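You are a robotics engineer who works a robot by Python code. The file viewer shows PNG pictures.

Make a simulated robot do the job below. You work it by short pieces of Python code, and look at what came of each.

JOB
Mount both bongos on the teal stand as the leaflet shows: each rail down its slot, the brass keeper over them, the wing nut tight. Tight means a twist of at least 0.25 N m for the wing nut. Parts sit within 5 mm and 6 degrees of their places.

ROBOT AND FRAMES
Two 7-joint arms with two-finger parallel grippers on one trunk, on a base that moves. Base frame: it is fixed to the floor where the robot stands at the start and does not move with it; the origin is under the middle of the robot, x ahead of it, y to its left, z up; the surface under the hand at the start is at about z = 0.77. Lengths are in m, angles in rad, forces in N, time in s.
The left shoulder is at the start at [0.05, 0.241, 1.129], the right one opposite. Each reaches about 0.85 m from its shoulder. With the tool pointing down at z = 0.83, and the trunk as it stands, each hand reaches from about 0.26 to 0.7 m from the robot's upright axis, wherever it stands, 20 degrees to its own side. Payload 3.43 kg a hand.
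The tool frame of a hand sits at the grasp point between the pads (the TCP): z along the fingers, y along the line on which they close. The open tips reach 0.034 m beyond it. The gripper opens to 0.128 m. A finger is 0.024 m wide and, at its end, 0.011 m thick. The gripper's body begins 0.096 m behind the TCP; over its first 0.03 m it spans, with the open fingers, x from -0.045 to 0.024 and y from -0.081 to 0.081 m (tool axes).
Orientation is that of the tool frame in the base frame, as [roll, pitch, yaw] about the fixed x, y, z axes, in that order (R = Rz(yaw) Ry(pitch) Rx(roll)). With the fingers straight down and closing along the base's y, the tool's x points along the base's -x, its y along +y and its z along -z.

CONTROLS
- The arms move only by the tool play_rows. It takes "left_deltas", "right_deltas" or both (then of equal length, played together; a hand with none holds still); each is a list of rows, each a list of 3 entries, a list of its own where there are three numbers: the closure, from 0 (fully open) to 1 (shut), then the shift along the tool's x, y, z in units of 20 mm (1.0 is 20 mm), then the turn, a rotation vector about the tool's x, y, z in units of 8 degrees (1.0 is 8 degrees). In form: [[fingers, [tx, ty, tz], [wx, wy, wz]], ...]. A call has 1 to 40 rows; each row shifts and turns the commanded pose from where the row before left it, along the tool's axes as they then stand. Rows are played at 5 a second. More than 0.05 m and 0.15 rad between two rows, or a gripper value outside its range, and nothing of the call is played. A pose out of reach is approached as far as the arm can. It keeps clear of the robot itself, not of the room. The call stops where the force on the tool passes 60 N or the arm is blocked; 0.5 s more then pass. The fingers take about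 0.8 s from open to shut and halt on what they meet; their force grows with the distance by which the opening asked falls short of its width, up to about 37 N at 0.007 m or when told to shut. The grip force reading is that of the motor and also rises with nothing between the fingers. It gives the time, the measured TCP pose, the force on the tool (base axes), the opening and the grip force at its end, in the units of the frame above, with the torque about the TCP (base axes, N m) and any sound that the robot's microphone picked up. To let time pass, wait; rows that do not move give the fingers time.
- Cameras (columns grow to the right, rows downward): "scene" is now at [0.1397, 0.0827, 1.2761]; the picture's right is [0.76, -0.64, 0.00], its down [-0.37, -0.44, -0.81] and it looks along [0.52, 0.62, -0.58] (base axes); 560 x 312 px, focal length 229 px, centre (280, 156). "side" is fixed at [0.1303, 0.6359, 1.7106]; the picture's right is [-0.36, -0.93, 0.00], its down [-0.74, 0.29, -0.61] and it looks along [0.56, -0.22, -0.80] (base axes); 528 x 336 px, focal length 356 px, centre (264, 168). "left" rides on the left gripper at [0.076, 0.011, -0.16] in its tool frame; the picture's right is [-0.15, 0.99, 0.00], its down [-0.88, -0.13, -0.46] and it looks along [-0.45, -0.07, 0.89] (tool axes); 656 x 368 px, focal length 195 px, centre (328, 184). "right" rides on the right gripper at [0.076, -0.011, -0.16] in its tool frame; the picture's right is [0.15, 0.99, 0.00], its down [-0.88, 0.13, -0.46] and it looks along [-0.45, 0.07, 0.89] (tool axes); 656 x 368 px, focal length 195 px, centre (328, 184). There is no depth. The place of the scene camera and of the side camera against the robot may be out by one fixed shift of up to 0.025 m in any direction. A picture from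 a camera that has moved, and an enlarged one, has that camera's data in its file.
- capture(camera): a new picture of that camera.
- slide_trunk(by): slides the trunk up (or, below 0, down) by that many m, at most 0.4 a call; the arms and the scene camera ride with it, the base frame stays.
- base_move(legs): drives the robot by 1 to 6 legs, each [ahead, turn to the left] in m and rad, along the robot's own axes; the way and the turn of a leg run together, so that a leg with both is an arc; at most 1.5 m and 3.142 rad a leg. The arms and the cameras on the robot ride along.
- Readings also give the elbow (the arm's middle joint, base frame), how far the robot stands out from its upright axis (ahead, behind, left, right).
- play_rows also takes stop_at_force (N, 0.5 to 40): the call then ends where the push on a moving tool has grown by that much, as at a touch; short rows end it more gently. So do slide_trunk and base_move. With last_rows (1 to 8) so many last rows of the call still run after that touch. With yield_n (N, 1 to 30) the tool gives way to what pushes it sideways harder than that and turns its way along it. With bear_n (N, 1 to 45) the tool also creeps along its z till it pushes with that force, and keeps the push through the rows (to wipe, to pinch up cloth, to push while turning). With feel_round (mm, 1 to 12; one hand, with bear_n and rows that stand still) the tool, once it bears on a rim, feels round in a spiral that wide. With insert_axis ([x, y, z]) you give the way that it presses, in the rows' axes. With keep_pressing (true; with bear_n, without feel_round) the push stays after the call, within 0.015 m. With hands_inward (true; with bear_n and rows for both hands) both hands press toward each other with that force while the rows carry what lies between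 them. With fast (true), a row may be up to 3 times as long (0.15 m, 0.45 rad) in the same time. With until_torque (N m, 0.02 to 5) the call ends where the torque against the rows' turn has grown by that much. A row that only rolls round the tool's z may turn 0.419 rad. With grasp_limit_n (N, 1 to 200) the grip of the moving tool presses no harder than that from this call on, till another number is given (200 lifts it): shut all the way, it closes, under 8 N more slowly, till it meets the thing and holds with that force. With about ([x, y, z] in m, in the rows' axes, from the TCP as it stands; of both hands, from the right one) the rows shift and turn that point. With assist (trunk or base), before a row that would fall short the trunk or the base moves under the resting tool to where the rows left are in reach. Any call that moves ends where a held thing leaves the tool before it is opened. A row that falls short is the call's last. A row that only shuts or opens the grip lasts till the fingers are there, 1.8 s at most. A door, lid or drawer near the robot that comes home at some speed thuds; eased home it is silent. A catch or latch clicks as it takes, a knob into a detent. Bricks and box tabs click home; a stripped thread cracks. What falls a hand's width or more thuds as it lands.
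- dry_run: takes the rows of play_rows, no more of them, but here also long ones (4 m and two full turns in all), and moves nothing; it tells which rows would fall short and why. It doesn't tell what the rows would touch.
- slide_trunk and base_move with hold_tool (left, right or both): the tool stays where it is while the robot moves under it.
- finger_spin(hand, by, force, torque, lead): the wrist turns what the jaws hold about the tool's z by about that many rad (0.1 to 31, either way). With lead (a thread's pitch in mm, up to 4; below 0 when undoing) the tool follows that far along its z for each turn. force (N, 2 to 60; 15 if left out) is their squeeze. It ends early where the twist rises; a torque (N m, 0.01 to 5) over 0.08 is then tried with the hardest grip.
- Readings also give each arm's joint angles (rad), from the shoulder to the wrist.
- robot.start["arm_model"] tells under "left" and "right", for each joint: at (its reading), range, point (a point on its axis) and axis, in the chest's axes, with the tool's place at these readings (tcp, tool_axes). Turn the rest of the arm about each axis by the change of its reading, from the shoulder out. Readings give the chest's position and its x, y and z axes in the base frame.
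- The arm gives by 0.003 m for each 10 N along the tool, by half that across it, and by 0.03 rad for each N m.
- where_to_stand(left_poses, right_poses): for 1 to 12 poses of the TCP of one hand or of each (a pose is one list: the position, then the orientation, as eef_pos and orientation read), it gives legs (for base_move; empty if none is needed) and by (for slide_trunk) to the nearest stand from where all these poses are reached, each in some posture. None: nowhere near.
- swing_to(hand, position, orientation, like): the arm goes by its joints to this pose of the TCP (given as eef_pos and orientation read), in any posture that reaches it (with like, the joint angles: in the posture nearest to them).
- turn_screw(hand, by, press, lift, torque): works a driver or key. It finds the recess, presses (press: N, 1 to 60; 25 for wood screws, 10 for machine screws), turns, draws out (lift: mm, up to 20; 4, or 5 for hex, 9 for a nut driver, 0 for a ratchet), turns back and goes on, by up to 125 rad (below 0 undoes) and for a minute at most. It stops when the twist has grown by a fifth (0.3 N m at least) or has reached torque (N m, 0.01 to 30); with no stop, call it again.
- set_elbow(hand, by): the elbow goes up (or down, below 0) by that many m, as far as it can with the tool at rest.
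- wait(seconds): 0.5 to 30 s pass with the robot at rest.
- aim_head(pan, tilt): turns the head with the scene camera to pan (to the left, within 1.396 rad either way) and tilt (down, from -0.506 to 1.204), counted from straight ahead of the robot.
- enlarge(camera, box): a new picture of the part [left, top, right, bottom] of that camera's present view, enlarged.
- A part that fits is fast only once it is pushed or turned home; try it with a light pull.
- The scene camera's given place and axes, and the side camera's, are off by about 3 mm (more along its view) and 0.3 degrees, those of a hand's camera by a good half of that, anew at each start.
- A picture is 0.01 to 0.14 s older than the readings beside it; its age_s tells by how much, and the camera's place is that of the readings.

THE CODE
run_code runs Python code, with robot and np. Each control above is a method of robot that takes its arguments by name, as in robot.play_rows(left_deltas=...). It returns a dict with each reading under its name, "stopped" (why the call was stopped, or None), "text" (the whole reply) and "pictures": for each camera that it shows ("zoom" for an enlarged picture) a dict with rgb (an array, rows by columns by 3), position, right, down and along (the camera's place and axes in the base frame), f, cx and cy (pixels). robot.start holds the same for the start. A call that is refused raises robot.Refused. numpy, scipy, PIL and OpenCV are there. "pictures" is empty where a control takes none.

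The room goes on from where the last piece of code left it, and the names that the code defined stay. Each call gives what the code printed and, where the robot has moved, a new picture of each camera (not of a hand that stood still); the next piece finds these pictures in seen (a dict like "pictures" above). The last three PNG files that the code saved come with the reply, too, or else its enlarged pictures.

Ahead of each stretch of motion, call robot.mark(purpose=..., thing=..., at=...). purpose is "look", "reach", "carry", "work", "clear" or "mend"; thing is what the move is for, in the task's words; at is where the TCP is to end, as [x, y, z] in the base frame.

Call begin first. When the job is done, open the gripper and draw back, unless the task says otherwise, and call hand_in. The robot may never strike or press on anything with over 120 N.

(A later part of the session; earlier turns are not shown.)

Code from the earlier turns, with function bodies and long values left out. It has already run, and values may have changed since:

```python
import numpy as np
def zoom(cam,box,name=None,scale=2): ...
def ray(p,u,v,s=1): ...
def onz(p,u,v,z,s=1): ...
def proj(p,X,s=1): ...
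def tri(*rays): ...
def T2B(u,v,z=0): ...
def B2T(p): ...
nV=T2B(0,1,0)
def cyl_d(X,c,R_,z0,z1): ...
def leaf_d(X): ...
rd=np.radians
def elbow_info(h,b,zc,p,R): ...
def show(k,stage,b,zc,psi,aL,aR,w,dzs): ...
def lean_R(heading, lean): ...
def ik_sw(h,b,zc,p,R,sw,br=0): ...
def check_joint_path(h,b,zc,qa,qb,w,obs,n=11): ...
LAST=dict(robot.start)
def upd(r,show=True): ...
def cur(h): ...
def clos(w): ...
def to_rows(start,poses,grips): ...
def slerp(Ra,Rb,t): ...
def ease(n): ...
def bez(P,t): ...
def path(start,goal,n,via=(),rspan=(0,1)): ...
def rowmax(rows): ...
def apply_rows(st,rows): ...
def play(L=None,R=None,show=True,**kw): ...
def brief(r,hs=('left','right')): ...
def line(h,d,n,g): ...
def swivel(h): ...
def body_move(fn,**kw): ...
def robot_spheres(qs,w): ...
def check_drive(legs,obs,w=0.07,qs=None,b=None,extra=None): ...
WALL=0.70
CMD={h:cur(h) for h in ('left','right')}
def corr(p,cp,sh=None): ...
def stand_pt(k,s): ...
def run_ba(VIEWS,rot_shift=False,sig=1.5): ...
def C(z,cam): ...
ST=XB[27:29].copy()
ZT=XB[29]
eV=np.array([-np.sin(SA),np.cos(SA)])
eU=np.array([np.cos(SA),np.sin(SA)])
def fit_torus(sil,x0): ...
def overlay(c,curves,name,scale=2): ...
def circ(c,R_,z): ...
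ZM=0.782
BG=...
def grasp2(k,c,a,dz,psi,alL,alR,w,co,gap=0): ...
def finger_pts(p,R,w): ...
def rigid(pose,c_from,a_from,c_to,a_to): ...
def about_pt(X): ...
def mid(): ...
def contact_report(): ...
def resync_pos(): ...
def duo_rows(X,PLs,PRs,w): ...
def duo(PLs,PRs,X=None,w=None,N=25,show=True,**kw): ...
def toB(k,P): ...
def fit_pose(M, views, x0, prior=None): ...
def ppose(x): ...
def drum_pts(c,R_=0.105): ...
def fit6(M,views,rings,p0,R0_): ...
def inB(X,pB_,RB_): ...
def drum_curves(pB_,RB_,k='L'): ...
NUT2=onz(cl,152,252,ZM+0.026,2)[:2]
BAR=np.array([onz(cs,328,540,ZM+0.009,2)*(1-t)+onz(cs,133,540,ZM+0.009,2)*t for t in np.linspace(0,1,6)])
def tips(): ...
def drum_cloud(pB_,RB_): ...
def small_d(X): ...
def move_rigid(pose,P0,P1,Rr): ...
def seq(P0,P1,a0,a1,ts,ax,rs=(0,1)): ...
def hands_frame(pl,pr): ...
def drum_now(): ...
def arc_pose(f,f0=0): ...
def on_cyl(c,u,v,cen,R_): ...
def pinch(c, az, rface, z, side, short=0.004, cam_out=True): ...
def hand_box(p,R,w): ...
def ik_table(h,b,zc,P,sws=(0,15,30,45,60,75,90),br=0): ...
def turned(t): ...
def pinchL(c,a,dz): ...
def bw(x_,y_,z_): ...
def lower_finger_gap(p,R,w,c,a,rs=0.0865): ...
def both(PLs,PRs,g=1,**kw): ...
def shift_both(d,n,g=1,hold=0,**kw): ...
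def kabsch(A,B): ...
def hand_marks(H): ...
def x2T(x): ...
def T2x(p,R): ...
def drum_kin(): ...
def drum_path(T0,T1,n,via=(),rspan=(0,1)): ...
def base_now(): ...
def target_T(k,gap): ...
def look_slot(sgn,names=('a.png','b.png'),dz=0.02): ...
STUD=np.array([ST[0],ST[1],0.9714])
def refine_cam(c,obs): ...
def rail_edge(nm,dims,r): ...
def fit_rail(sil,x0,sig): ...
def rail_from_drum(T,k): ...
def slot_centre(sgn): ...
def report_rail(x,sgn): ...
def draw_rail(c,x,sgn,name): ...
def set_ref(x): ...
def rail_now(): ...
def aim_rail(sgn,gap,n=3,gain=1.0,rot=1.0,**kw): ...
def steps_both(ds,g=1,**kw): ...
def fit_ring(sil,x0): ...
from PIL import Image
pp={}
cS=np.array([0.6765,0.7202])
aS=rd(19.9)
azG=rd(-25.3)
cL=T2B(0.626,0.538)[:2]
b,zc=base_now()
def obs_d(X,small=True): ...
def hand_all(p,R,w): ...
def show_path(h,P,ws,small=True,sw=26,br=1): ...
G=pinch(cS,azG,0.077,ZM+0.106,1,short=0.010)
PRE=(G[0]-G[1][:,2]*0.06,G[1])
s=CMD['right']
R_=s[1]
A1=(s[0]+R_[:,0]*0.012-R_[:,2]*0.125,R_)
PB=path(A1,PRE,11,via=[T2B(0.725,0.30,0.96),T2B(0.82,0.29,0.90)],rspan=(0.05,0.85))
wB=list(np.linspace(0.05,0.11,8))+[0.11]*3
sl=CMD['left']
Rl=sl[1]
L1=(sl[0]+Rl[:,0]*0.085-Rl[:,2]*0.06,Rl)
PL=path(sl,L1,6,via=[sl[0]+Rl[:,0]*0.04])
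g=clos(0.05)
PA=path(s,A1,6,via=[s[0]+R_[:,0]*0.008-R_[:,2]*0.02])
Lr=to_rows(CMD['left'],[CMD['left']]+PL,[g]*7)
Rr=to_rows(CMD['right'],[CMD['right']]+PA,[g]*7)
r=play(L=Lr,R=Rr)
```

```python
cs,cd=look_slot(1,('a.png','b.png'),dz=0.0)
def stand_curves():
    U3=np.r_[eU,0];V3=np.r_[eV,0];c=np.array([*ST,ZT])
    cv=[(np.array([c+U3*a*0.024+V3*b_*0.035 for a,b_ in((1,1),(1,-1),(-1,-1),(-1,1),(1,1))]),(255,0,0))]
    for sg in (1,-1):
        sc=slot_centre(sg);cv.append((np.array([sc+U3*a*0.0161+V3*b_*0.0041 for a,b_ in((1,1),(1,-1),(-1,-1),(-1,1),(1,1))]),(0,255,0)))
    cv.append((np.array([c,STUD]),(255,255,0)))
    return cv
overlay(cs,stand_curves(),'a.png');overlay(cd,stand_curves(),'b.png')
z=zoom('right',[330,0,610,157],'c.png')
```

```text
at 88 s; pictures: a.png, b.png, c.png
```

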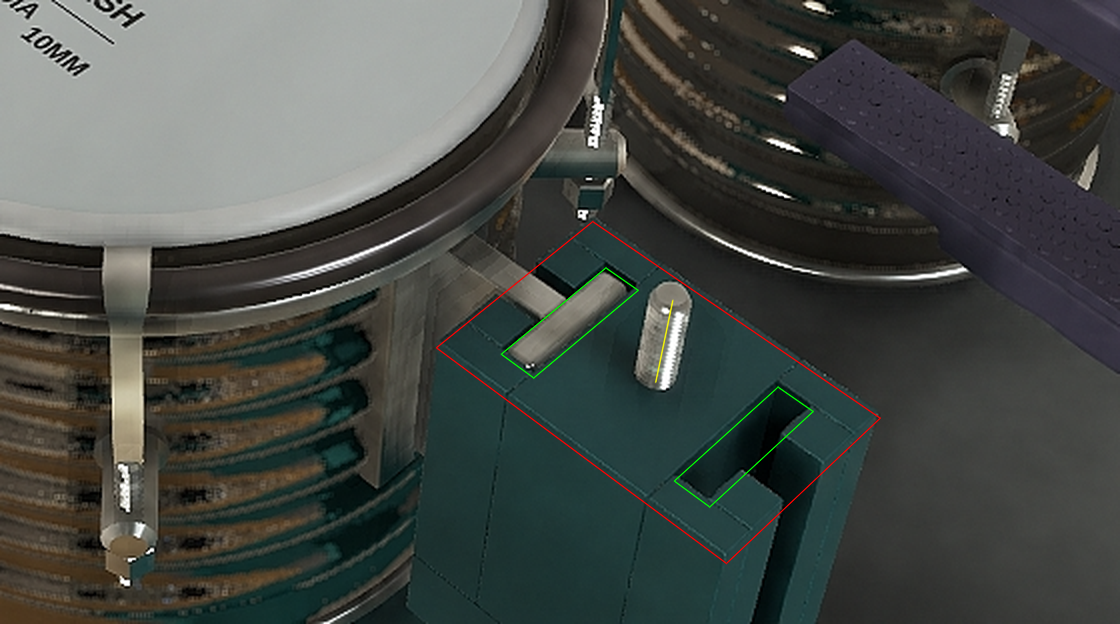

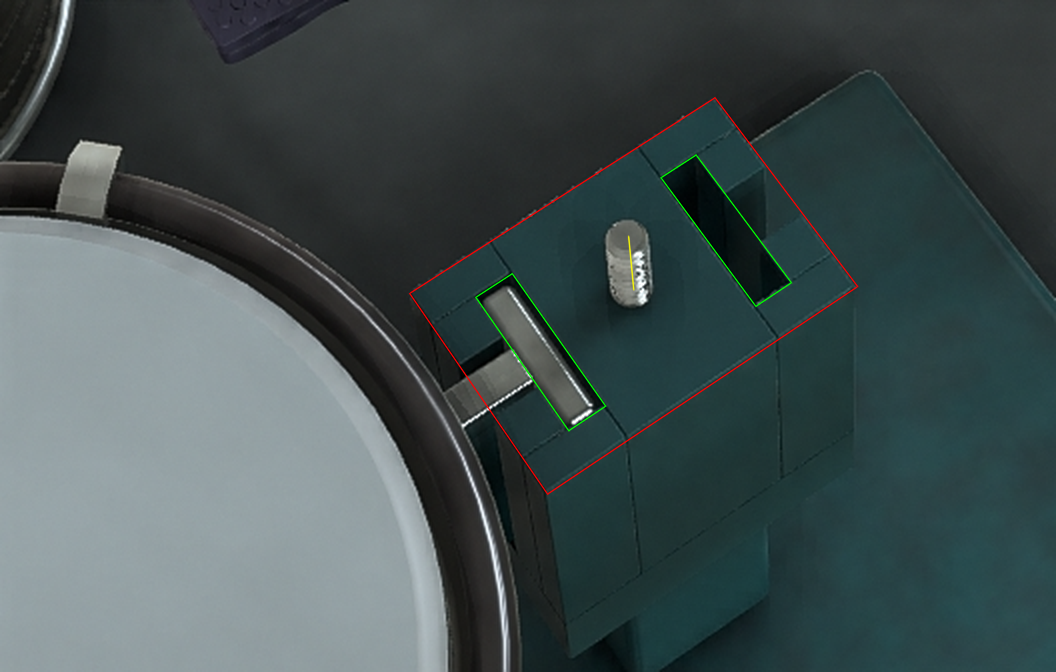

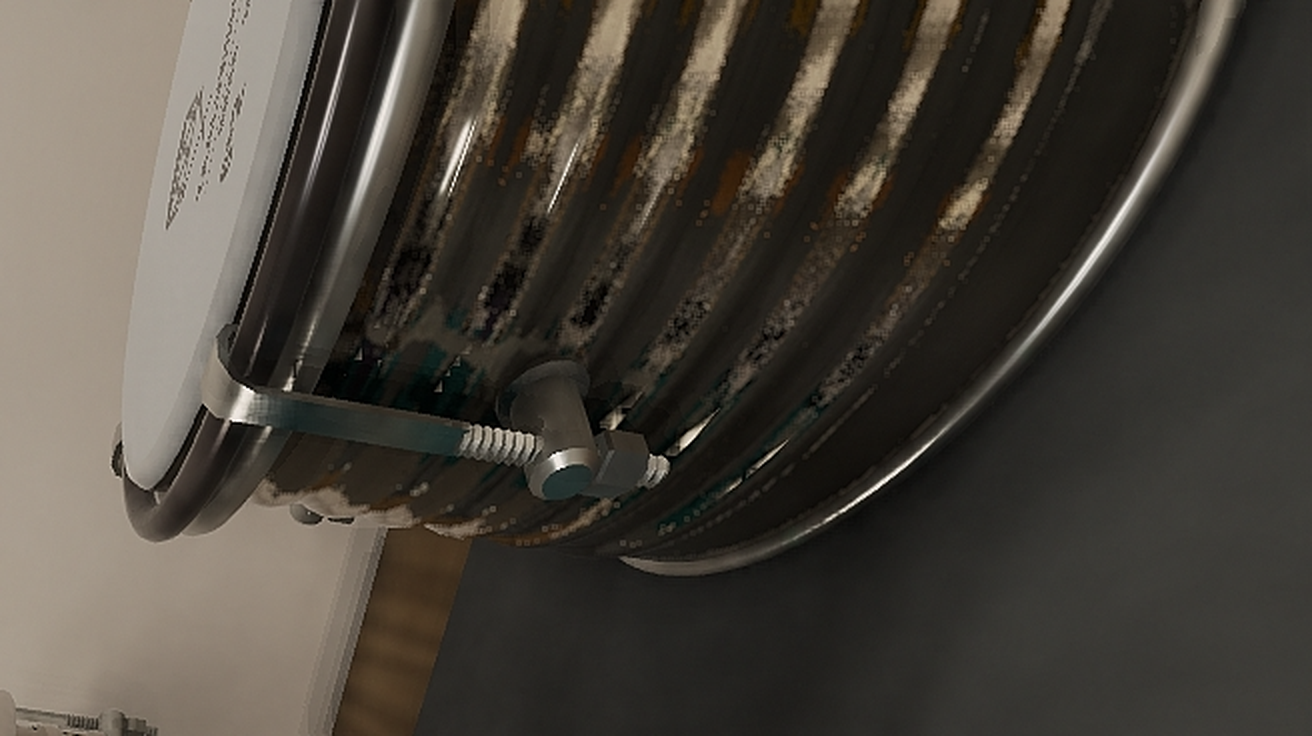

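```python
zNR=C(z,'right')
G=pinch(cS,azG,0.077,ZM+0.106,1,short=0.010)
PRE=(G[0]-G[1][:,2]*0.06+np.array([0,0,0.008])+G[1][:,0]*0.004,G[1])
PB=path(CMD['right'],PRE,11,via=[T2B(0.73,0.305,0.96),T2B(0.82,0.295,0.915)],rspan=(0.05,0.85))
wB=list(np.linspace(0.056,0.12,8))+[0.12]*3
show_path('right',PB,wB,sw=swivel('right')[0])
rows=to_rows(CMD['right'],PB,[clos(w) for w in wB]);print(rowmax(rows));t=robot.dry_run(right_deltas=rows)['text'];print(t)
if t.startswith('every row'):
    robot.mark(purpose='reach',thing='small bongo',at=list(map(float,G[0])))
    r=play(R=rows)
```

```text
[0.724 0.383 0.961] w 0.056 {'Llug': 0.039, 'Lhoop': 0.051, 'Shoop': 0.052} mg 0.84 [ 0.1   0.44 -0.08  1.63 -1.28  0.59  0.19]
[0.728 0.367 0.959] w 0.065 {'Slug': 0.052, 'Shoop': 0.055, 'Llug': 0.056} mg 0.84 [ 0.04  0.44 -0.04  1.67 -1.31  0.55  0.2 ]
[0.737 0.349 0.955] w 0.074 {'Slug': 0.05, 'Shoop': 0.058, 'nut': 0.065} mg 0.80 [-0.02  0.43  0.    1.71 -1.33  0.5   0.22]
[0.751 0.333 0.949] w 0.083 {'Slug': 0.05, 'nut': 0.058, 'Shoop': 0.059} mg 0.78 [-0.06  0.42  0.03  1.73 -1.35  0.43  0.22]
[0.771 0.322 0.94 ] w 0.093 {'nut': 0.049, 'Slug': 0.053, 'Shoop': 0.06} mg 0.80 [-0.07  0.41  0.03  1.71 -1.35  0.33  0.2 ]
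[0.794 0.318 0.93 ] w 0.102 {'nut': 0.039, 'Slug': 0.049, 'bar': 0.058} mg 0.81 [-0.05  0.41  0.    1.67 -1.32  0.22  0.16]
[0.819 0.321 0.92 ] w 0.111 {'nut': 0.029, 'bar': 0.043, 'Sshell': 0.051} mg 0.81 [ 0.    0.41 -0.05  1.59 -1.18  0.1   0.01]
[0.843 0.33  0.911] w 0.120 {'bar': 0.029, 'nut': 0.033, 'Sshell': 0.038} mg 0.81 [ 0.08  0.4  -0.12  1.5   0.75  0.03 -1.91]
[0.862 0.341 0.903] w 0.120 {'bar': 0.02, 'Sshell': 0.028, 'Shoop': 0.034} mg 0.64 [ 0.16  0.4  -0.17  1.4   1.21  0.09 -2.36]
[0.877 0.353 0.899] w 0.120 {'bar': 0.014, 'Sshell': 0.019, 'Shoop': 0.026} mg 0.79 [ 0.23  0.39 -0.2   1.3   0.92  0.11 -2.06]
[0.886 0.361 0.896] w 0.120 {'bar': 0.011, 'Sshell': 0.014, 'Shoop': 0.023} mg 0.79 [ 0.28  0.39 -0.22  1.24  0.79  0.13 -1.93]
(np.float64(0.027060074624844294), np.float64(0.10044981704613036))
every row is in reach
time: 90.6
right_eef_pos: [0.7313, 0.6111, 0.8936]
right_orientation: [-1.576, 0.002, -0.449]
right_force: [-1.0, -0.4, -0.3]
right_wrist_torque: [0.01, 0.02, 0.02]
right_gripper_width: 0.1196
right_grip_force: 0.0
right_joint angles: [0.257, 0.098, 0.201, 1.251, -1.354, 0.244, -0.178]
right_elbow: [0.4371, 0.1708, 0.9275]
right joints allow a turn about the tool's z of: [5.236, -2.793]
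robot x, y, heading: [0.1251, 0.1638, 1.108]
chest position: [0.1255, 0.1619, 1.2222]
stops so far: 1
right meas-cmd [ 0.0006 -0.0061 -0.0024] rot [-0.22  0.23 -0.43]
at 91 s; pictures: scene, right, side
```

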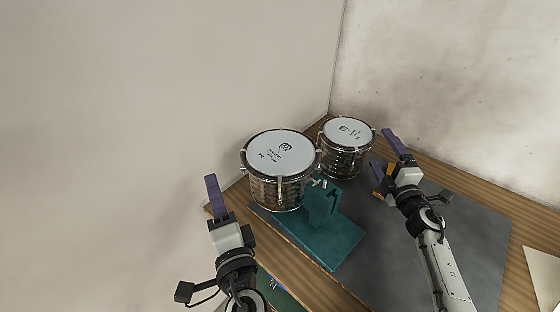

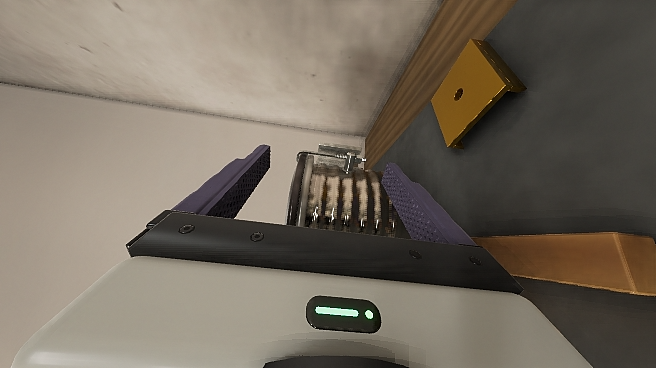

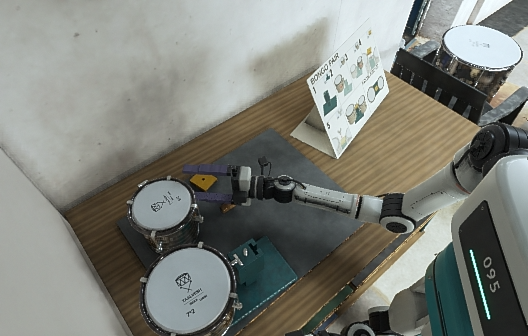

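```python
print(swivel('right'))
def small_curves(c0=cS,az=azG):
    t=np.linspace(0,2*np.pi,90);cv=[]
    for R_,z_,col in((0.0876,0.147,(255,0,0)),(0.0876,0.132,(255,0,0)),(0.0745,0.075,(0,255,0)),(0.0745,0.045,(0,255,0))):
        cv.append((np.c_[c0[0]+R_*np.cos(t),c0[1]+R_*np.sin(t),0*t+ZM+z_],col))
    for k in range(4):
        n=np.array([np.cos(az+k*np.pi/2),np.sin(az+k*np.pi/2)])
        cv.append((np.array([[*(c0+n*0.089),ZM+0.061],[*(c0+n*0.089),ZM+0.151]]),(255,255,0)))
        cv.append((np.array([[*(c0+n*0.0745),ZM+0.084],[*(c0+n*0.0965),ZM+0.084]]),(0,255,255)))
    return cv
zG=C(zoom('right',[270,125,410,204],'a0.png'),'right');overlay(zG,small_curves(),'a.png')
overlay(zNR,small_curves(),'b.png')
zK1=C(zoom('right',[370,30,590,153],'c.png'),'right')
```

```text
(np.float64(3.0000000000000004), np.float64(0.5179279486475339))
at 91 s; pictures: a.png, b.png, c.png
```

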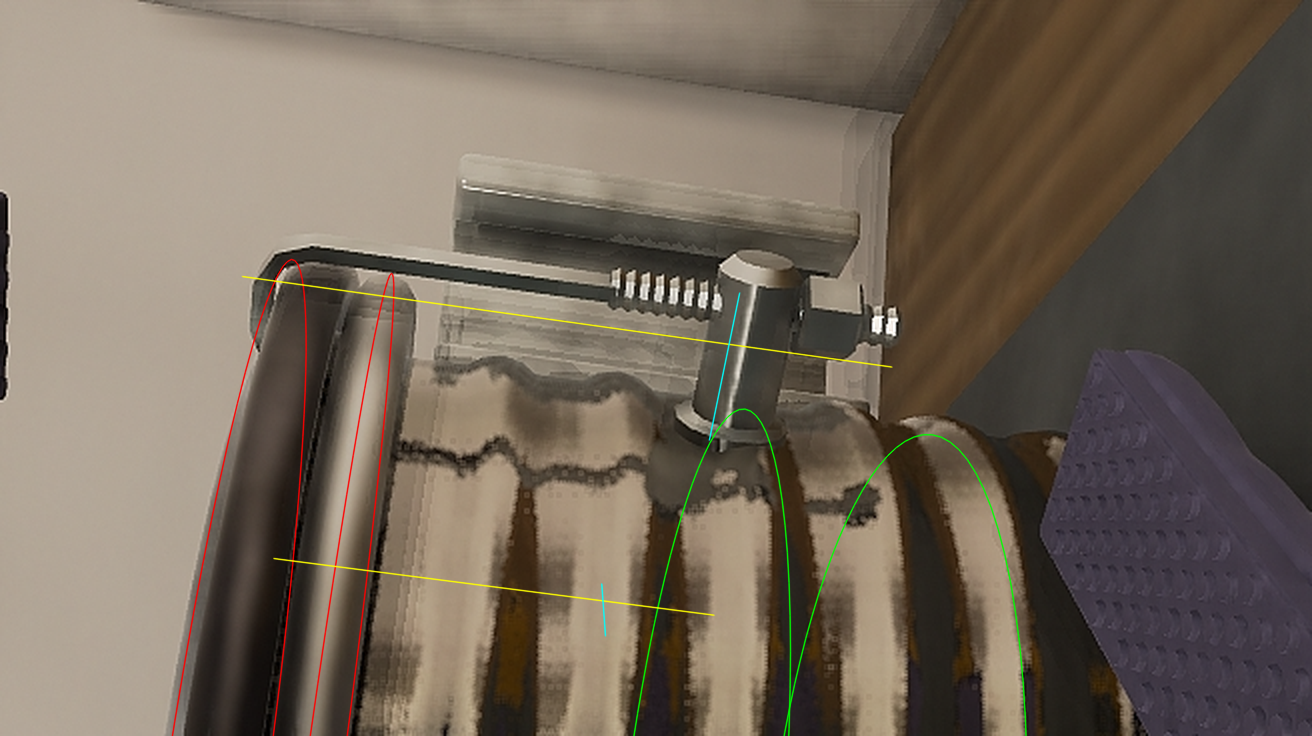

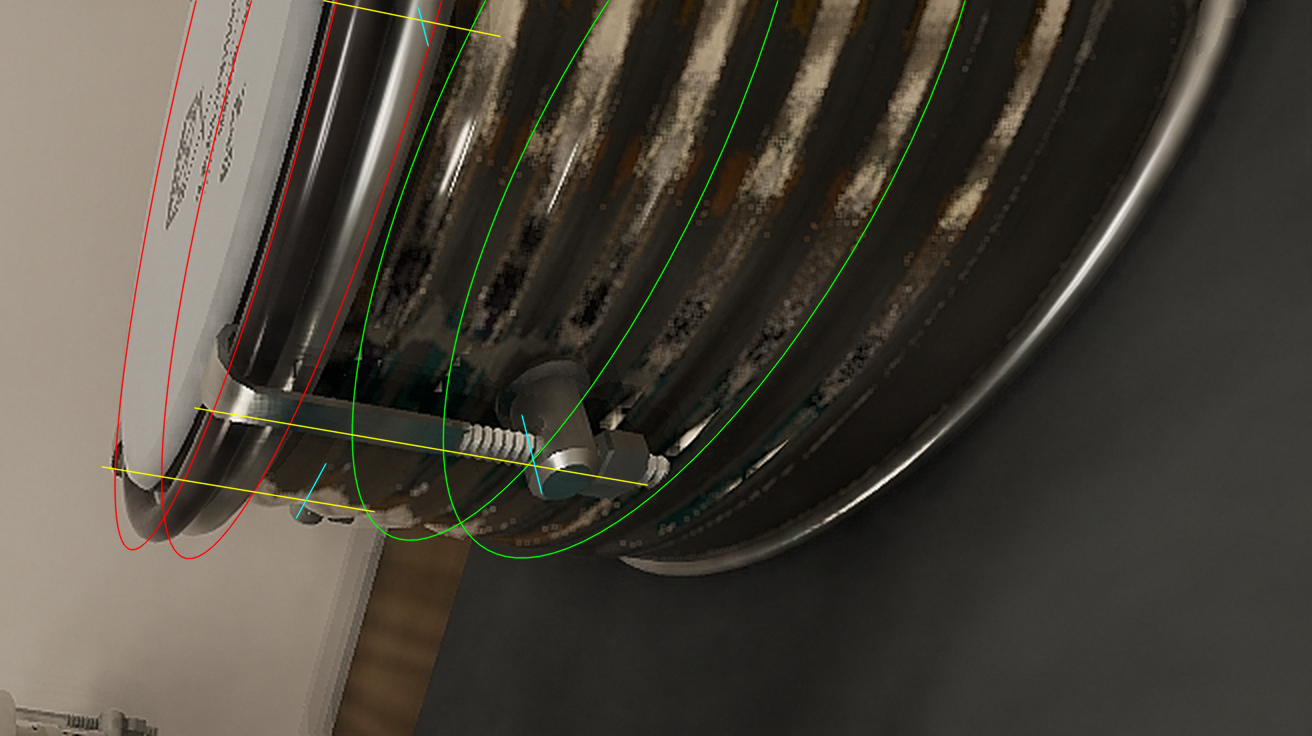

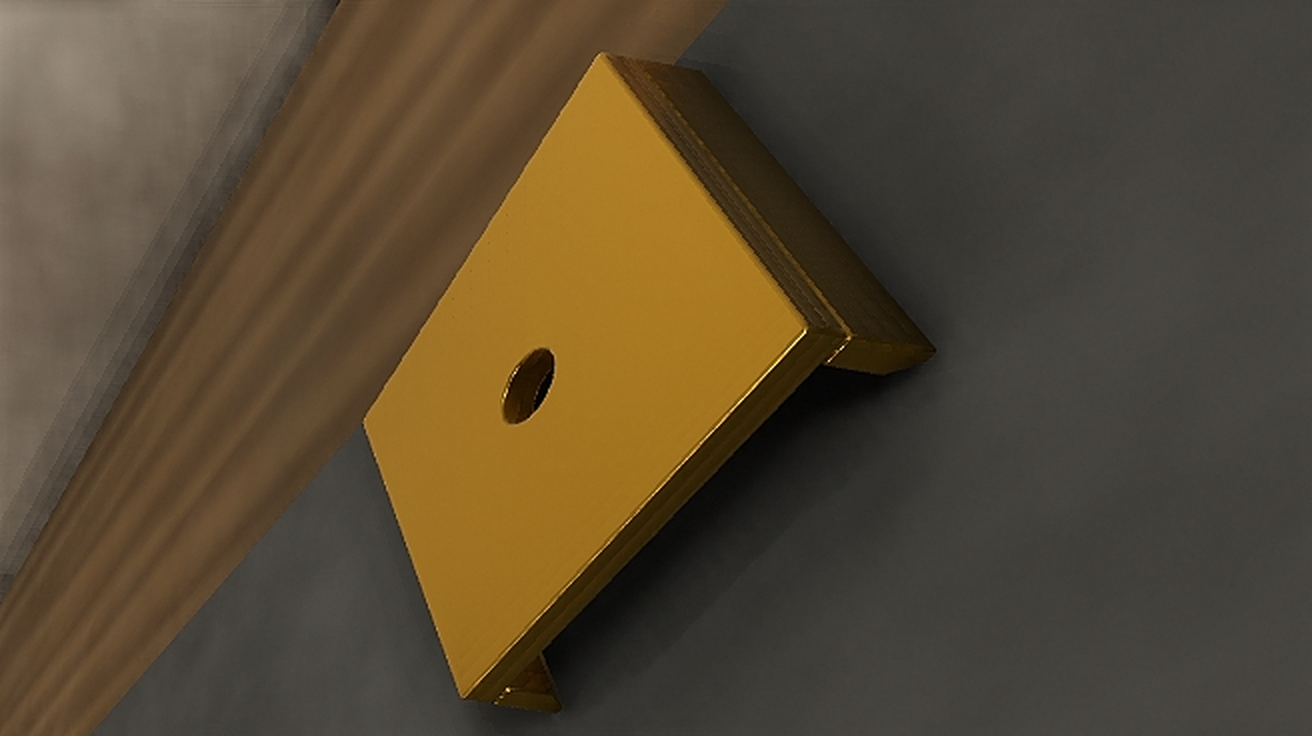

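```python
zs=C(zoom('side',[118,168,218,232],'a0.png'),'side');overlay(zs,small_curves(),'a.png')
c=C(robot.capture(camera='scene')['pictures']['scene'],'scene');u,v=proj(c,np.array([*cS,0.88]))[0]
zc_=C(zoom('scene',[int(u-65),int(v-38),int(u+65),int(v+35)],'b0.png'),'scene');overlay(zc_,small_curves(),'b.png')
nG=np.array([np.cos(azG),np.sin(azG),0]);tG=np.array([-np.sin(azG),np.cos(azG),0])
def on_lugplane(c,u,v,off=0):
    o,d=ray(c,u,v,2);k=((np.r_[cS,0]+tG*off-o)@tG)/(d@tG);X=o+k*d;return round((X-np.r_[cS,0])@nG,4),round(X[2]-ZM,4)
for nm,uv in dict(lugend=(762,260),lugbase=(727,424),lugtop=(708,330),lugbot=(790,345),rodend=(898,325),nutbot=(862,320),hooktop=(252,300),hookmid=(450,268),rod=(615,288)).items(): print(nm,on_lugplane(zG,*uv))
K1=np.array([onz(zK1,*uv,0.799,2) for uv in((603,52),(808,330),(465,697),(363,423),(528,386))]);print(K1)
for i in range(4):
    d=K1[(i+1)%4]-K1[i];print(np.linalg.norm(d).round(4),np.degrees(np.arctan2(d[1],d[0])).round(1))
```

```text
lugend (np.float64(0.1014), np.float64(0.0818))
lugbase (np.float64(0.0772), np.float64(0.0819))
lugtop (np.float64(0.0906), np.float64(0.0872))
lugbot (np.float64(0.0901), np.float64(0.0756))
rodend (np.float64(0.0951), np.float64(0.0615))
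nutbot (np.float64(0.0951), np.float64(0.0666))
hooktop (np.float64(0.0858), np.float64(0.1494))
hookmid (np.float64(0.0942), np.float64(0.1233))
rod (np.float64(0.0947), np.float64(0.1008))
[[0.854  0.5805 0.799 ]
 [0.801  0.5452 0.799 ]
 [0.7711 0.5896 0.799 ]
 [0.8238 0.6259 0.799 ]
 [0.8128 0.5858 0.799 ]]
0.0638 -146.3
0.0535 124.0
0.064 34.6
0.0546 -56.3
at 91 s; pictures: a.png, b0.png, b.png
```

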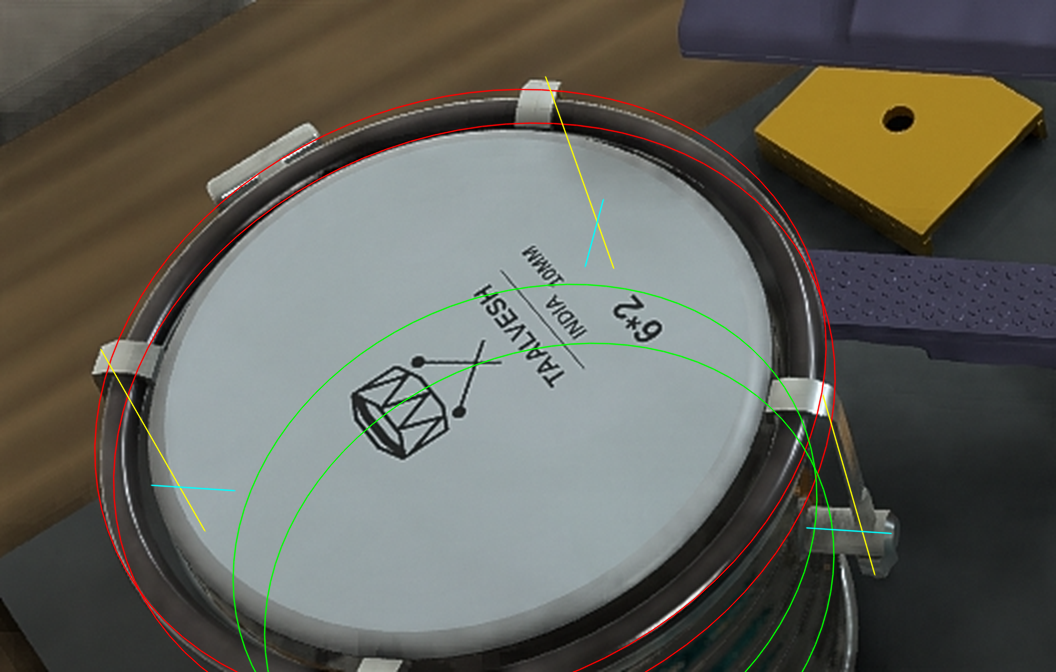

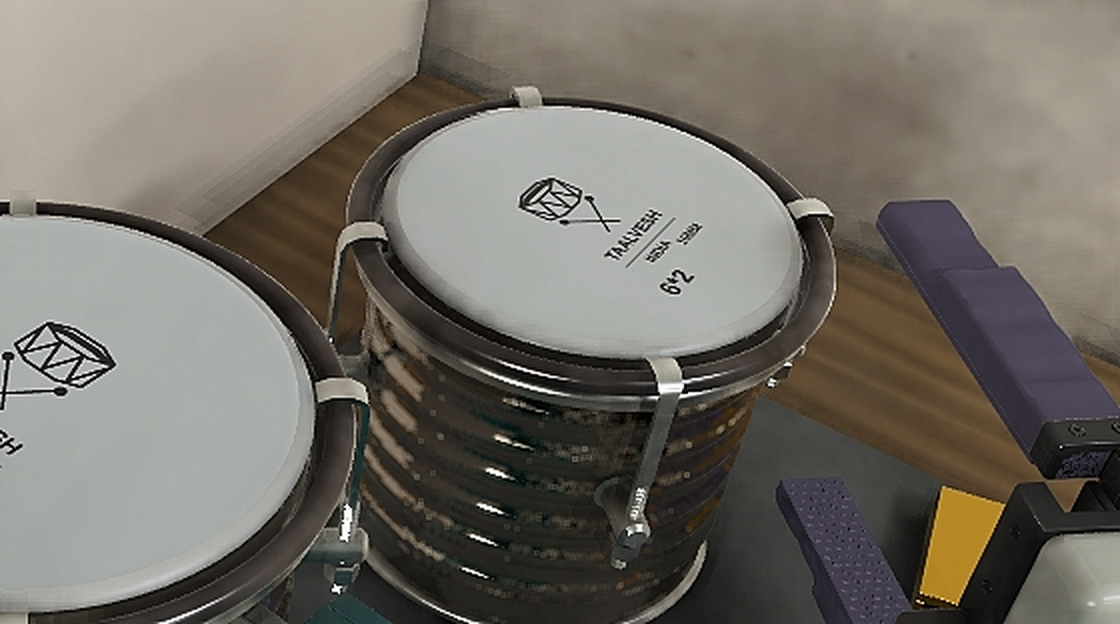

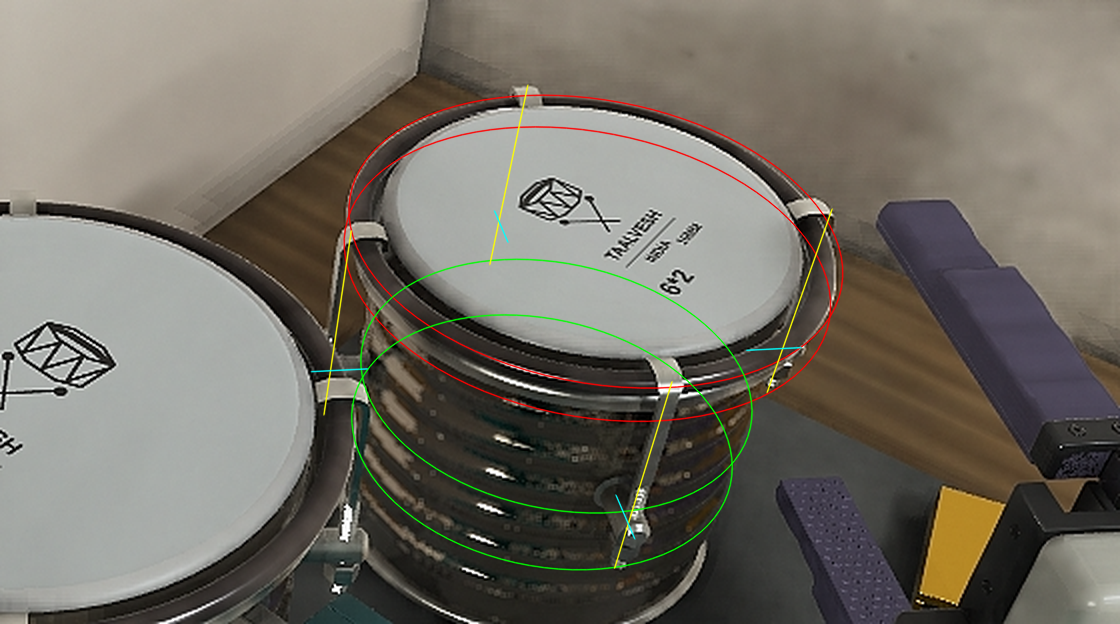

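```python
s=CMD['right'];G1=(s[0]+tG*0.064-nG*0.0025+np.array([0,0,-0.006]),s[1])
P=path(s,G1,5,via=[s[0]+tG*0.03+np.array([0,0,-0.004])])
rows=to_rows(s,P,[clos(w) for w in (0.12,0.116,0.112,0.108,0.108)]);t=robot.dry_run(right_deltas=rows)['text'];print(t)
robot.mark(purpose='reach',thing='small bongo',at=list(map(float,G1[0])))
r=play(R=rows)
zG2=C(zoom('right',[210,110,450,245],'a.png'),'right')
for nm,uv in dict().items(): pass
zs=C(zoom('side',[118,168,218,232],'b.png'),'side')
```

```text
every row is in reach
time: 92.0
right_eef_pos: [0.7576, 0.6715, 0.8882]
right_orientation: [-1.581, 0.003, -0.451]
right_force: [-0.4, 0.1, 0.5]
right_wrist_torque: [-0.01, 0.02, 0.02]
right_gripper_width: 0.108
right_grip_force: 0.0
right_joint angles: [0.532, 0.026, 0.36, 0.874, -1.244, 0.36, -0.517]
right_elbow: [0.4531, 0.2455, 0.9655]
right joints allow a turn about the tool's z of: [4.887, -2.443]
robot x, y, heading: [0.1251, 0.1638, 1.108]
chest position: [0.1255, 0.1617, 1.2222]
stops so far: 1
right meas-cmd [ 0.0018 -0.0046 -0.0018] rot [-0.45  0.41 -0.54]
at 92 s; pictures: scene, right, side, a.png, b.png
```

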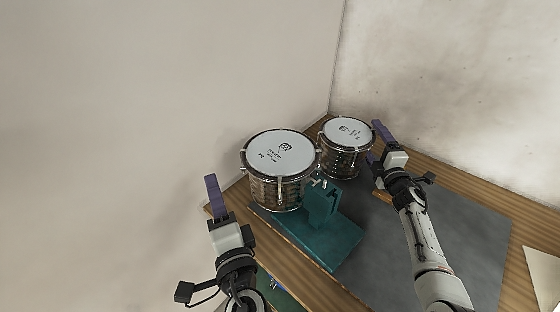

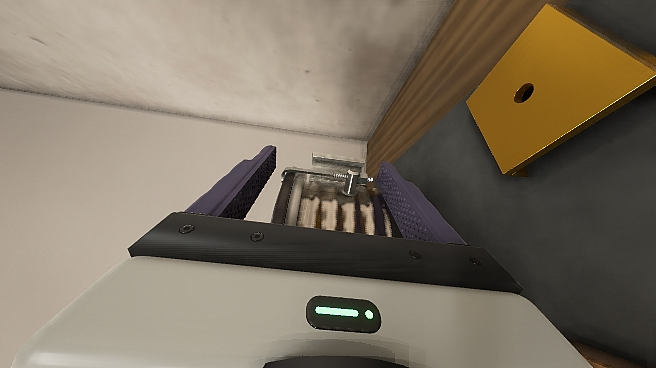

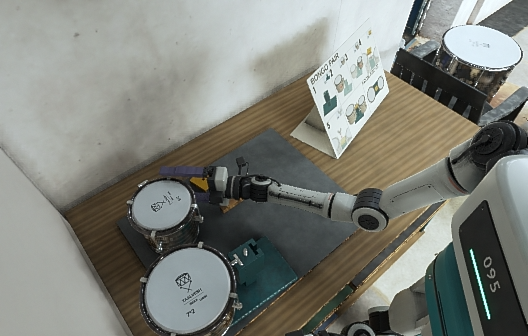

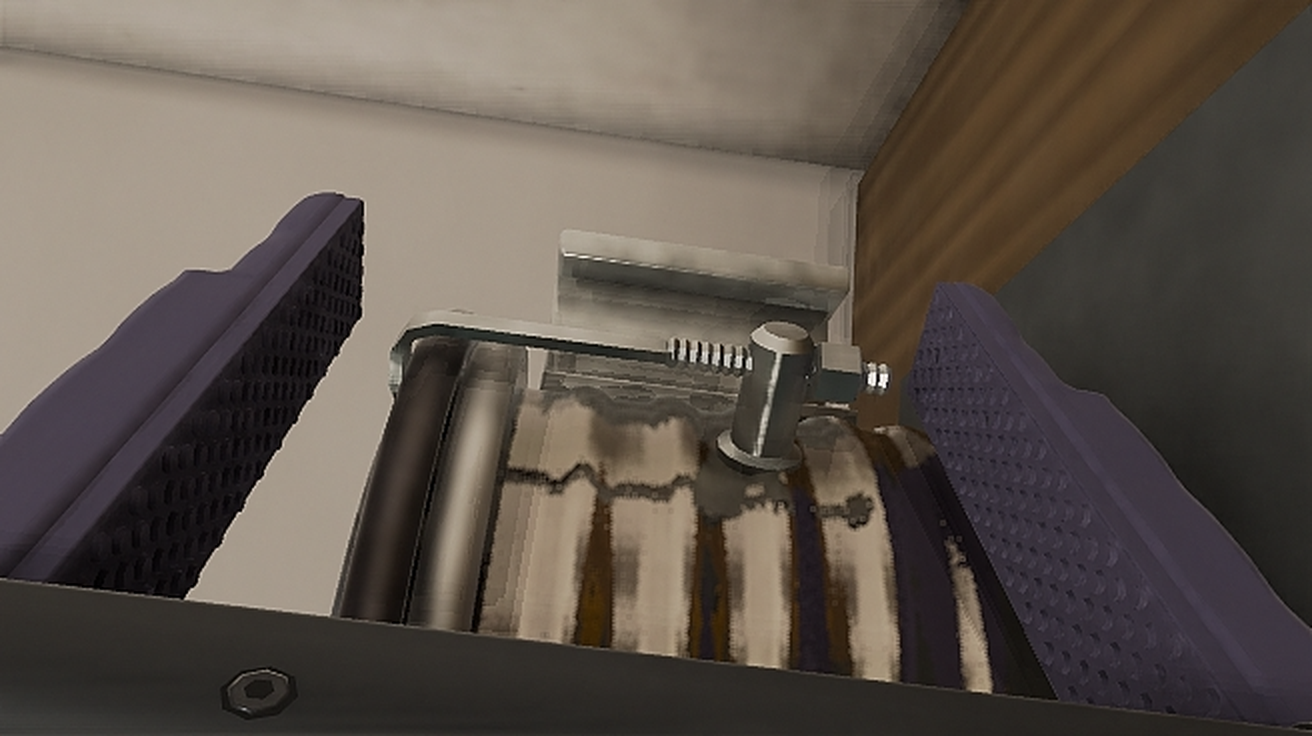

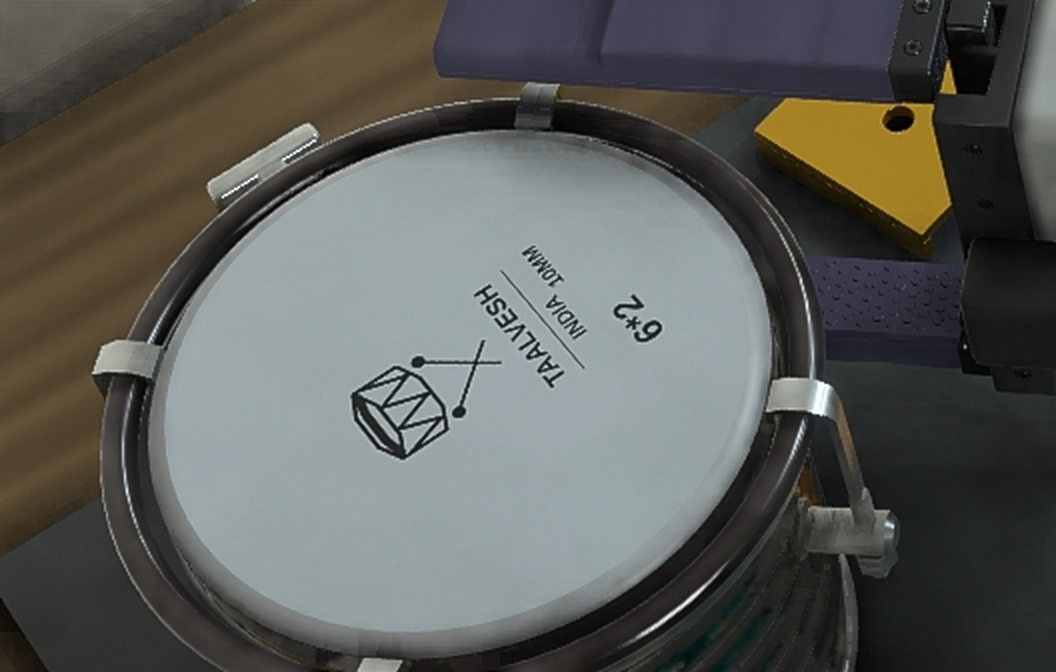

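```python
p,R=cur('right')
def tool(X): return (R.T@(X-p)).round(4)
for nm,(a,b_) in dict(lugend=((762,260),(786,331)),rodend=((898,325),(890,378)),rod=((615,288),(669,350)),lugbase=((727,424),(761,446))).items():
    o=tri(ray(zG,*a,2),ray(zG2,*b_,2));print(nm,o if not isinstance(o,tuple) else (tool(o[0]),o[1:]))
    if not isinstance(o,tuple): print(tool(o))
def on_toolz(c,u,v,zt):
    o,d=ray(c,u,v,2);k=((p+R[:,2]*zt-o)@R[:,2])/(d@R[:,2]);return tool(o+k*d)
for zt in (0.006,0.010,0.014):
    print(zt,{nm:on_toolz(zG2,*uv,zt)[:2] for nm,uv in dict(lugend=(786,331),rodend=(890,378),lugbase=(761,446),hooktop=(391,368),hookin=(393,390)).items()})
for nm,uv in dict(uo=(363,199),ui=(362,316),lo=(936,284),li=(910,395)).items(): print(nm,on_toolz(zG2,*uv,0.034))
# side view
for nm,uv,z_ in (('fingertip in low',(437,76),0.888+0.054),('finger in low',(800,97),0.888+0.054),('hook in',(533,126),ZM+0.149),('hook out',(540,85),ZM+0.148),('hoop out',(580,100),ZM+0.145),('hoop in',(578,125),ZM+0.145)):
    X=onz(zs,*uv,z_,2);print(nm,round((X-np.r_[cS,0])@nG,4),round((X-np.r_[cS,0])@tG,4))
```

```text
lugend (array([0.0077, 0.0237, 0.008 ]), ([0.00032038459793620776, 0.0003203845979360958],))
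rodend (array([0.001 , 0.0442, 0.0093]), ([0.0002822154886123729, 0.00028221548861256186],))
rod (array([0.0007, 0.0045, 0.0085]), ([0.0006750831361405219, 0.0006750831361404894],))
lugbase (array([-0.0186,  0.0248,  0.0134]), ([6.955247815583467e-05, 6.955247815552192e-05],))
0.006 {'lugend': array([0.0084, 0.0229]), 'rodend': array([0.0023, 0.0429]), 'lugbase': array([-0.0145,  0.0232]), 'hooktop': array([-0.0088, -0.0439]), 'hookin': array([-0.0131, -0.0434])}
0.01 {'lugend': array([0.0067, 0.0238]), 'rodend': array([0.0005, 0.0442]), 'lugbase': array([-0.0167,  0.024 ]), 'hooktop': array([-0.0109, -0.0446]), 'hookin': array([-0.0152, -0.0441])}
0.014 {'lugend': array([0.0051, 0.0246]), 'rodend': array([-0.0012,  0.0455]), 'lugbase': array([-0.0189,  0.0249]), 'hooktop': array([-0.0129, -0.0454]), 'hookin': array([-0.0174, -0.0449])}
uo [ 0.0116 -0.0559  0.034 ]
ui [-0.0124 -0.0554  0.034 ]
lo [0.0112 0.0557 0.034 ]
li [-0.0132  0.0571  0.034 ]
fingertip in low 0.0807 0.024
finger in low 0.0809 -0.0693
hook in 0.0746 0.0002
hook out 0.0882 0.0018
hoop out 0.0864 -0.0085
hoop in 0.0785 -0.0098
at 92 s; pictures: none, as the robot has not moved
```

```python
s=CMD['right'];G2=(s[0]-nG*0.0025,s[1])
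rows=to_rows(s,[G2,G2,G2],[clos(0.102),clos(0.085),clos(0.085)])
robot.mark(purpose='reach',thing='small bongo',at=list(map(float,G2[0])))
r=play(R=rows)
zG3=C(zoom('right',[210,110,450,245],'a.png'),'right')
```

```text
time: 92.9
right_eef_pos: [0.7557, 0.6714, 0.8872]
right_orientation: [-1.581, 0.002, -0.451]
right_force: [1.5, -0.6, 0.8]
right_mean force: [1.5, -0.22, -0.09]
right_wrist_torque: [-0.01, -0.02, -0.02]
right_gripper_width: 0.085
right_grip_force: 2.1
right_joint angles: [0.531, 0.023, 0.363, 0.873, -1.243, 0.358, -0.522]
right_elbow: [0.4574, 0.2459, 0.9628]
right joints allow a turn about the tool's z of: [4.887, -2.443]
robot x, y, heading: [0.1251, 0.1638, 1.108]
chest position: [0.1246, 0.1625, 1.2212]
stops so far: 1
right meas-cmd [ 0.0022 -0.0058 -0.0028] rot [-0.48  0.36 -0.54]
at 93 s; pictures: scene, right, side, a.png
```

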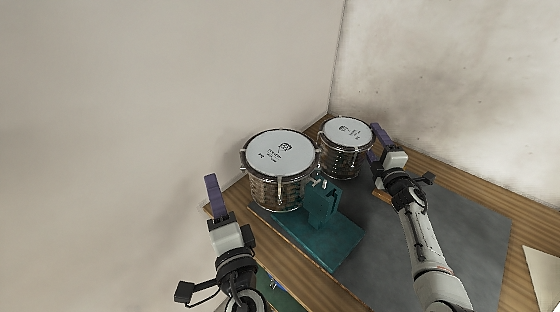

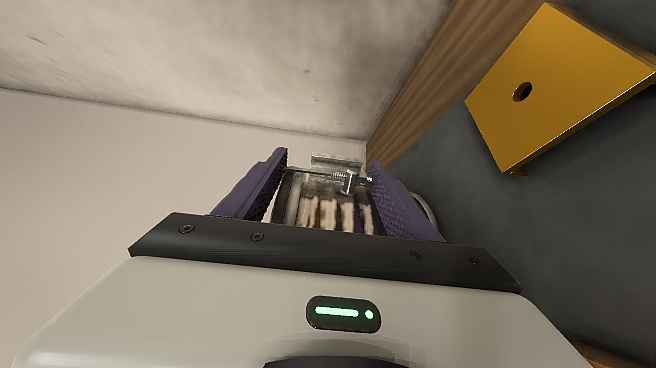

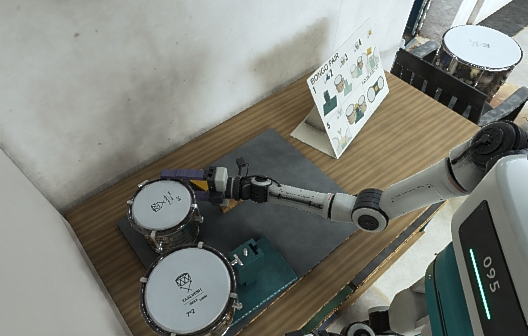

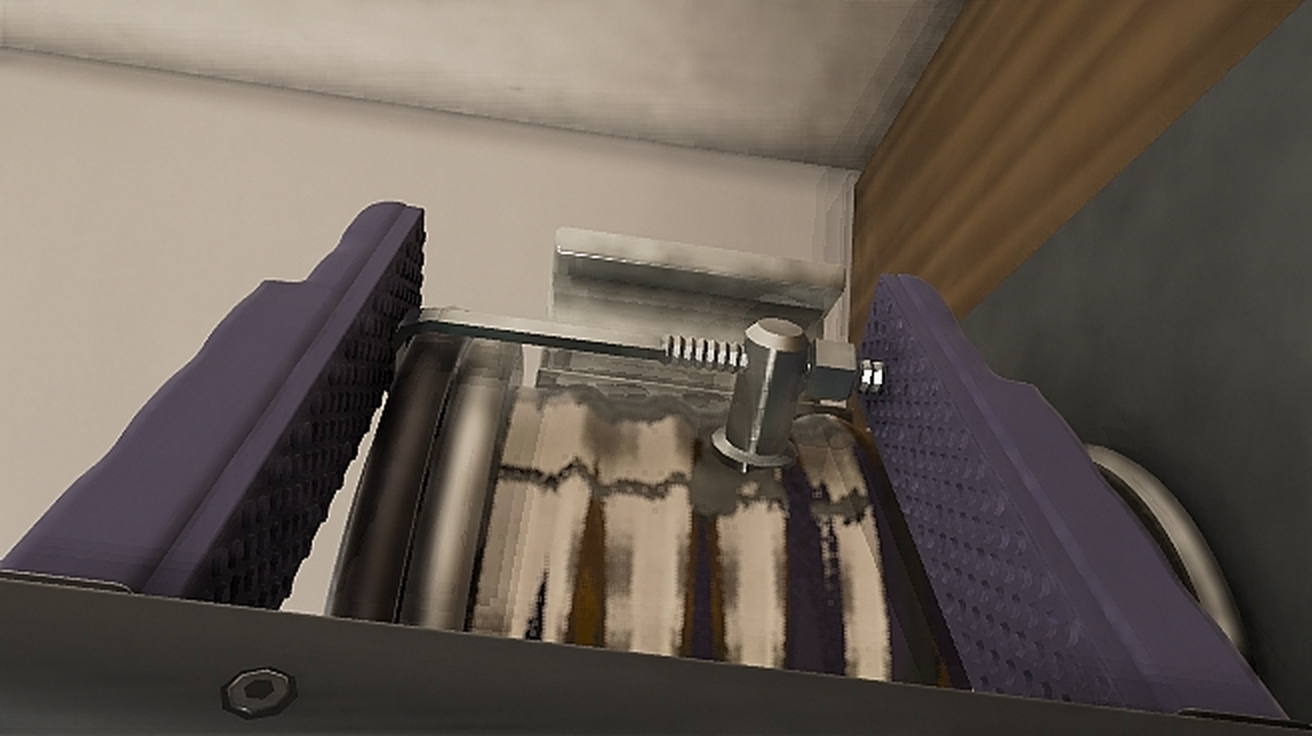

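```python
s=CMD['right'];G3=(s[0]+np.array([0,0,0.002]),s[1])
rows=to_rows(s,[G3,G3,G3],[clos(0.078)]*3)
robot.mark(purpose='reach',thing='small bongo',at=list(map(float,G3[0])))
r=play(R=rows)
zG3=C(zoom('right',[210,110,450,245],'a.png'),'right')
```

```text
time: 94.4
right_eef_pos: [0.7561, 0.6721, 0.8884]
right_orientation: [-1.581, -0.01, -0.448]
right_force: [-0.7, 1.1, -6.4]
right_mean force: [0.41, -0.34, -1.34]
right_wrist_torque: [-0.32, -0.44, -0.01]
right_gripper_width: 0.0848
right_grip_force: 35.5
right_joint angles: [0.525, 0.026, 0.349, 0.888, -1.251, 0.347, -0.511]
right_elbow: [0.4537, 0.2453, 0.9621]
right joints allow a turn about the tool's z of: [4.887, -2.443]
robot x, y, heading: [0.1251, 0.1638, 1.108]
chest position: [0.1254, 0.1639, 1.2223]
stops so far: 1
right meas-cmd [ 0.0026 -0.0051 -0.0036] rot [-0.77 -0.27 -0.37]
at 94 s; pictures: scene, side, a.png
```

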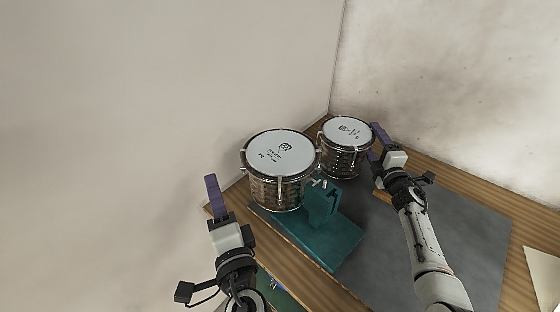

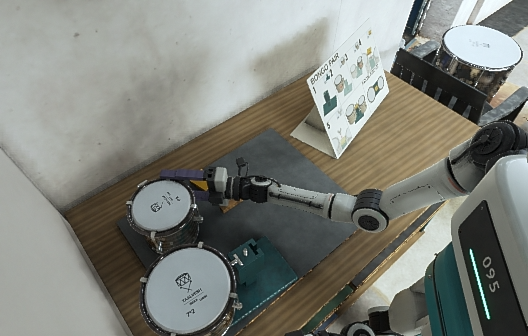

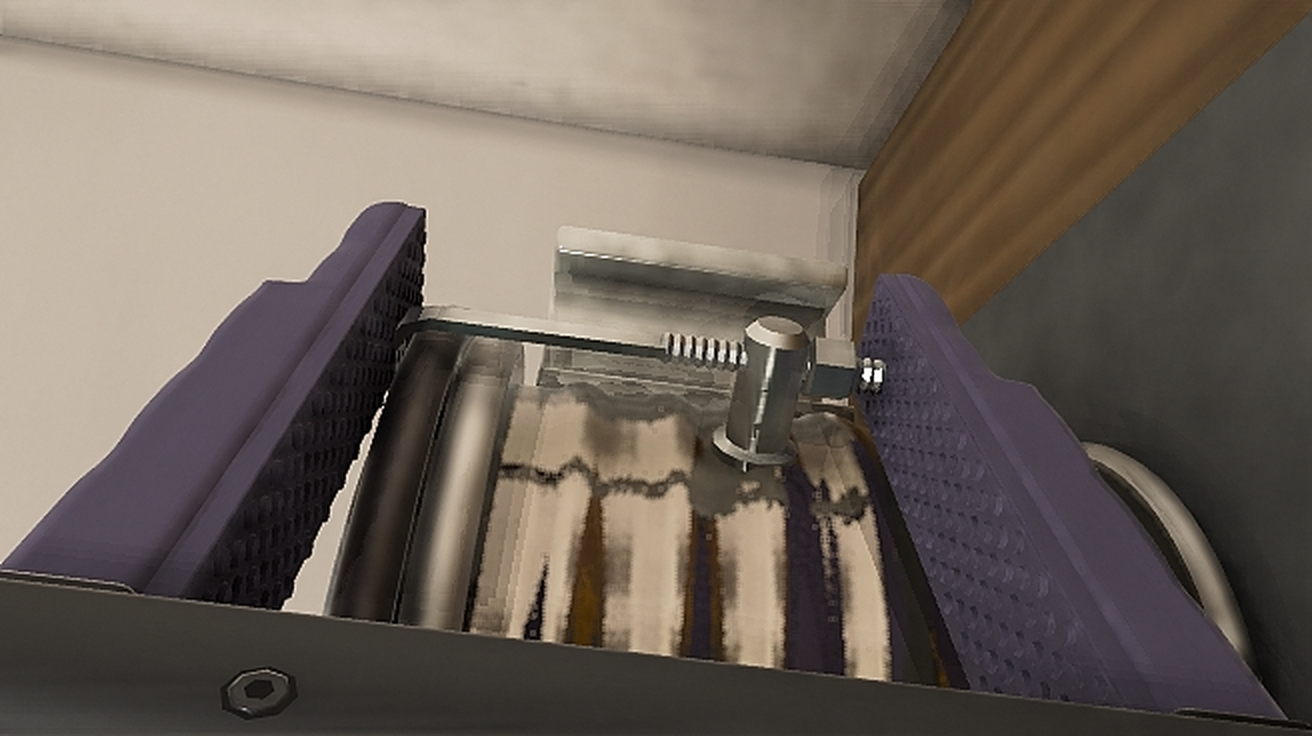

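```python
s=CMD['right'];G4=(s[0]+np.array([0,0,0.027]),s[1])
P=path(s,G4,4)
rows=to_rows(s,P,[1]*4)
robot.mark(purpose='carry',thing='small bongo',at=list(map(float,G4[0])))
r=play(R=rows)
zG4=C(zoom('right',[210,110,450,245],'a.png'),'right')
d=np.abs(zG4['rgb'].astype(int)-zG3['rgb'].astype(int)).astype(np.uint8)
Image.fromarray(((zG4['rgb'].astype(int)+zG3['rgb'].astype(int))//2).astype(np.uint8)).resize((1312,736),Image.LANCZOS).save('b.png')
```

```text
time: 95.8
right_eef_pos: [0.7562, 0.6733, 0.9172]
right_orientation: [-1.581, 0.006, -0.452]
right_force: [-0.2, 0.2, -8.4]
right_wrist_torque: [-0.38, -0.6, -0.04]
right_gripper_width: 0.0848
right_grip_force: 35.2
right_joint angles: [0.485, 0.101, 0.175, 1.014, -1.333, 0.223, -0.234]
right_elbow: [0.4685, 0.2246, 0.9572]
right joints allow a turn about the tool's z of: [5.236, -2.793]
robot x, y, heading: [0.1251, 0.1638, 1.108]
chest position: [0.1256, 0.164, 1.2224]
stops so far: 1
right meas-cmd [ 0.0027 -0.0039 -0.0018] rot [-0.38  0.56 -0.6 ]
at 96 s; pictures: scene, right, side, a.png, b.png
```

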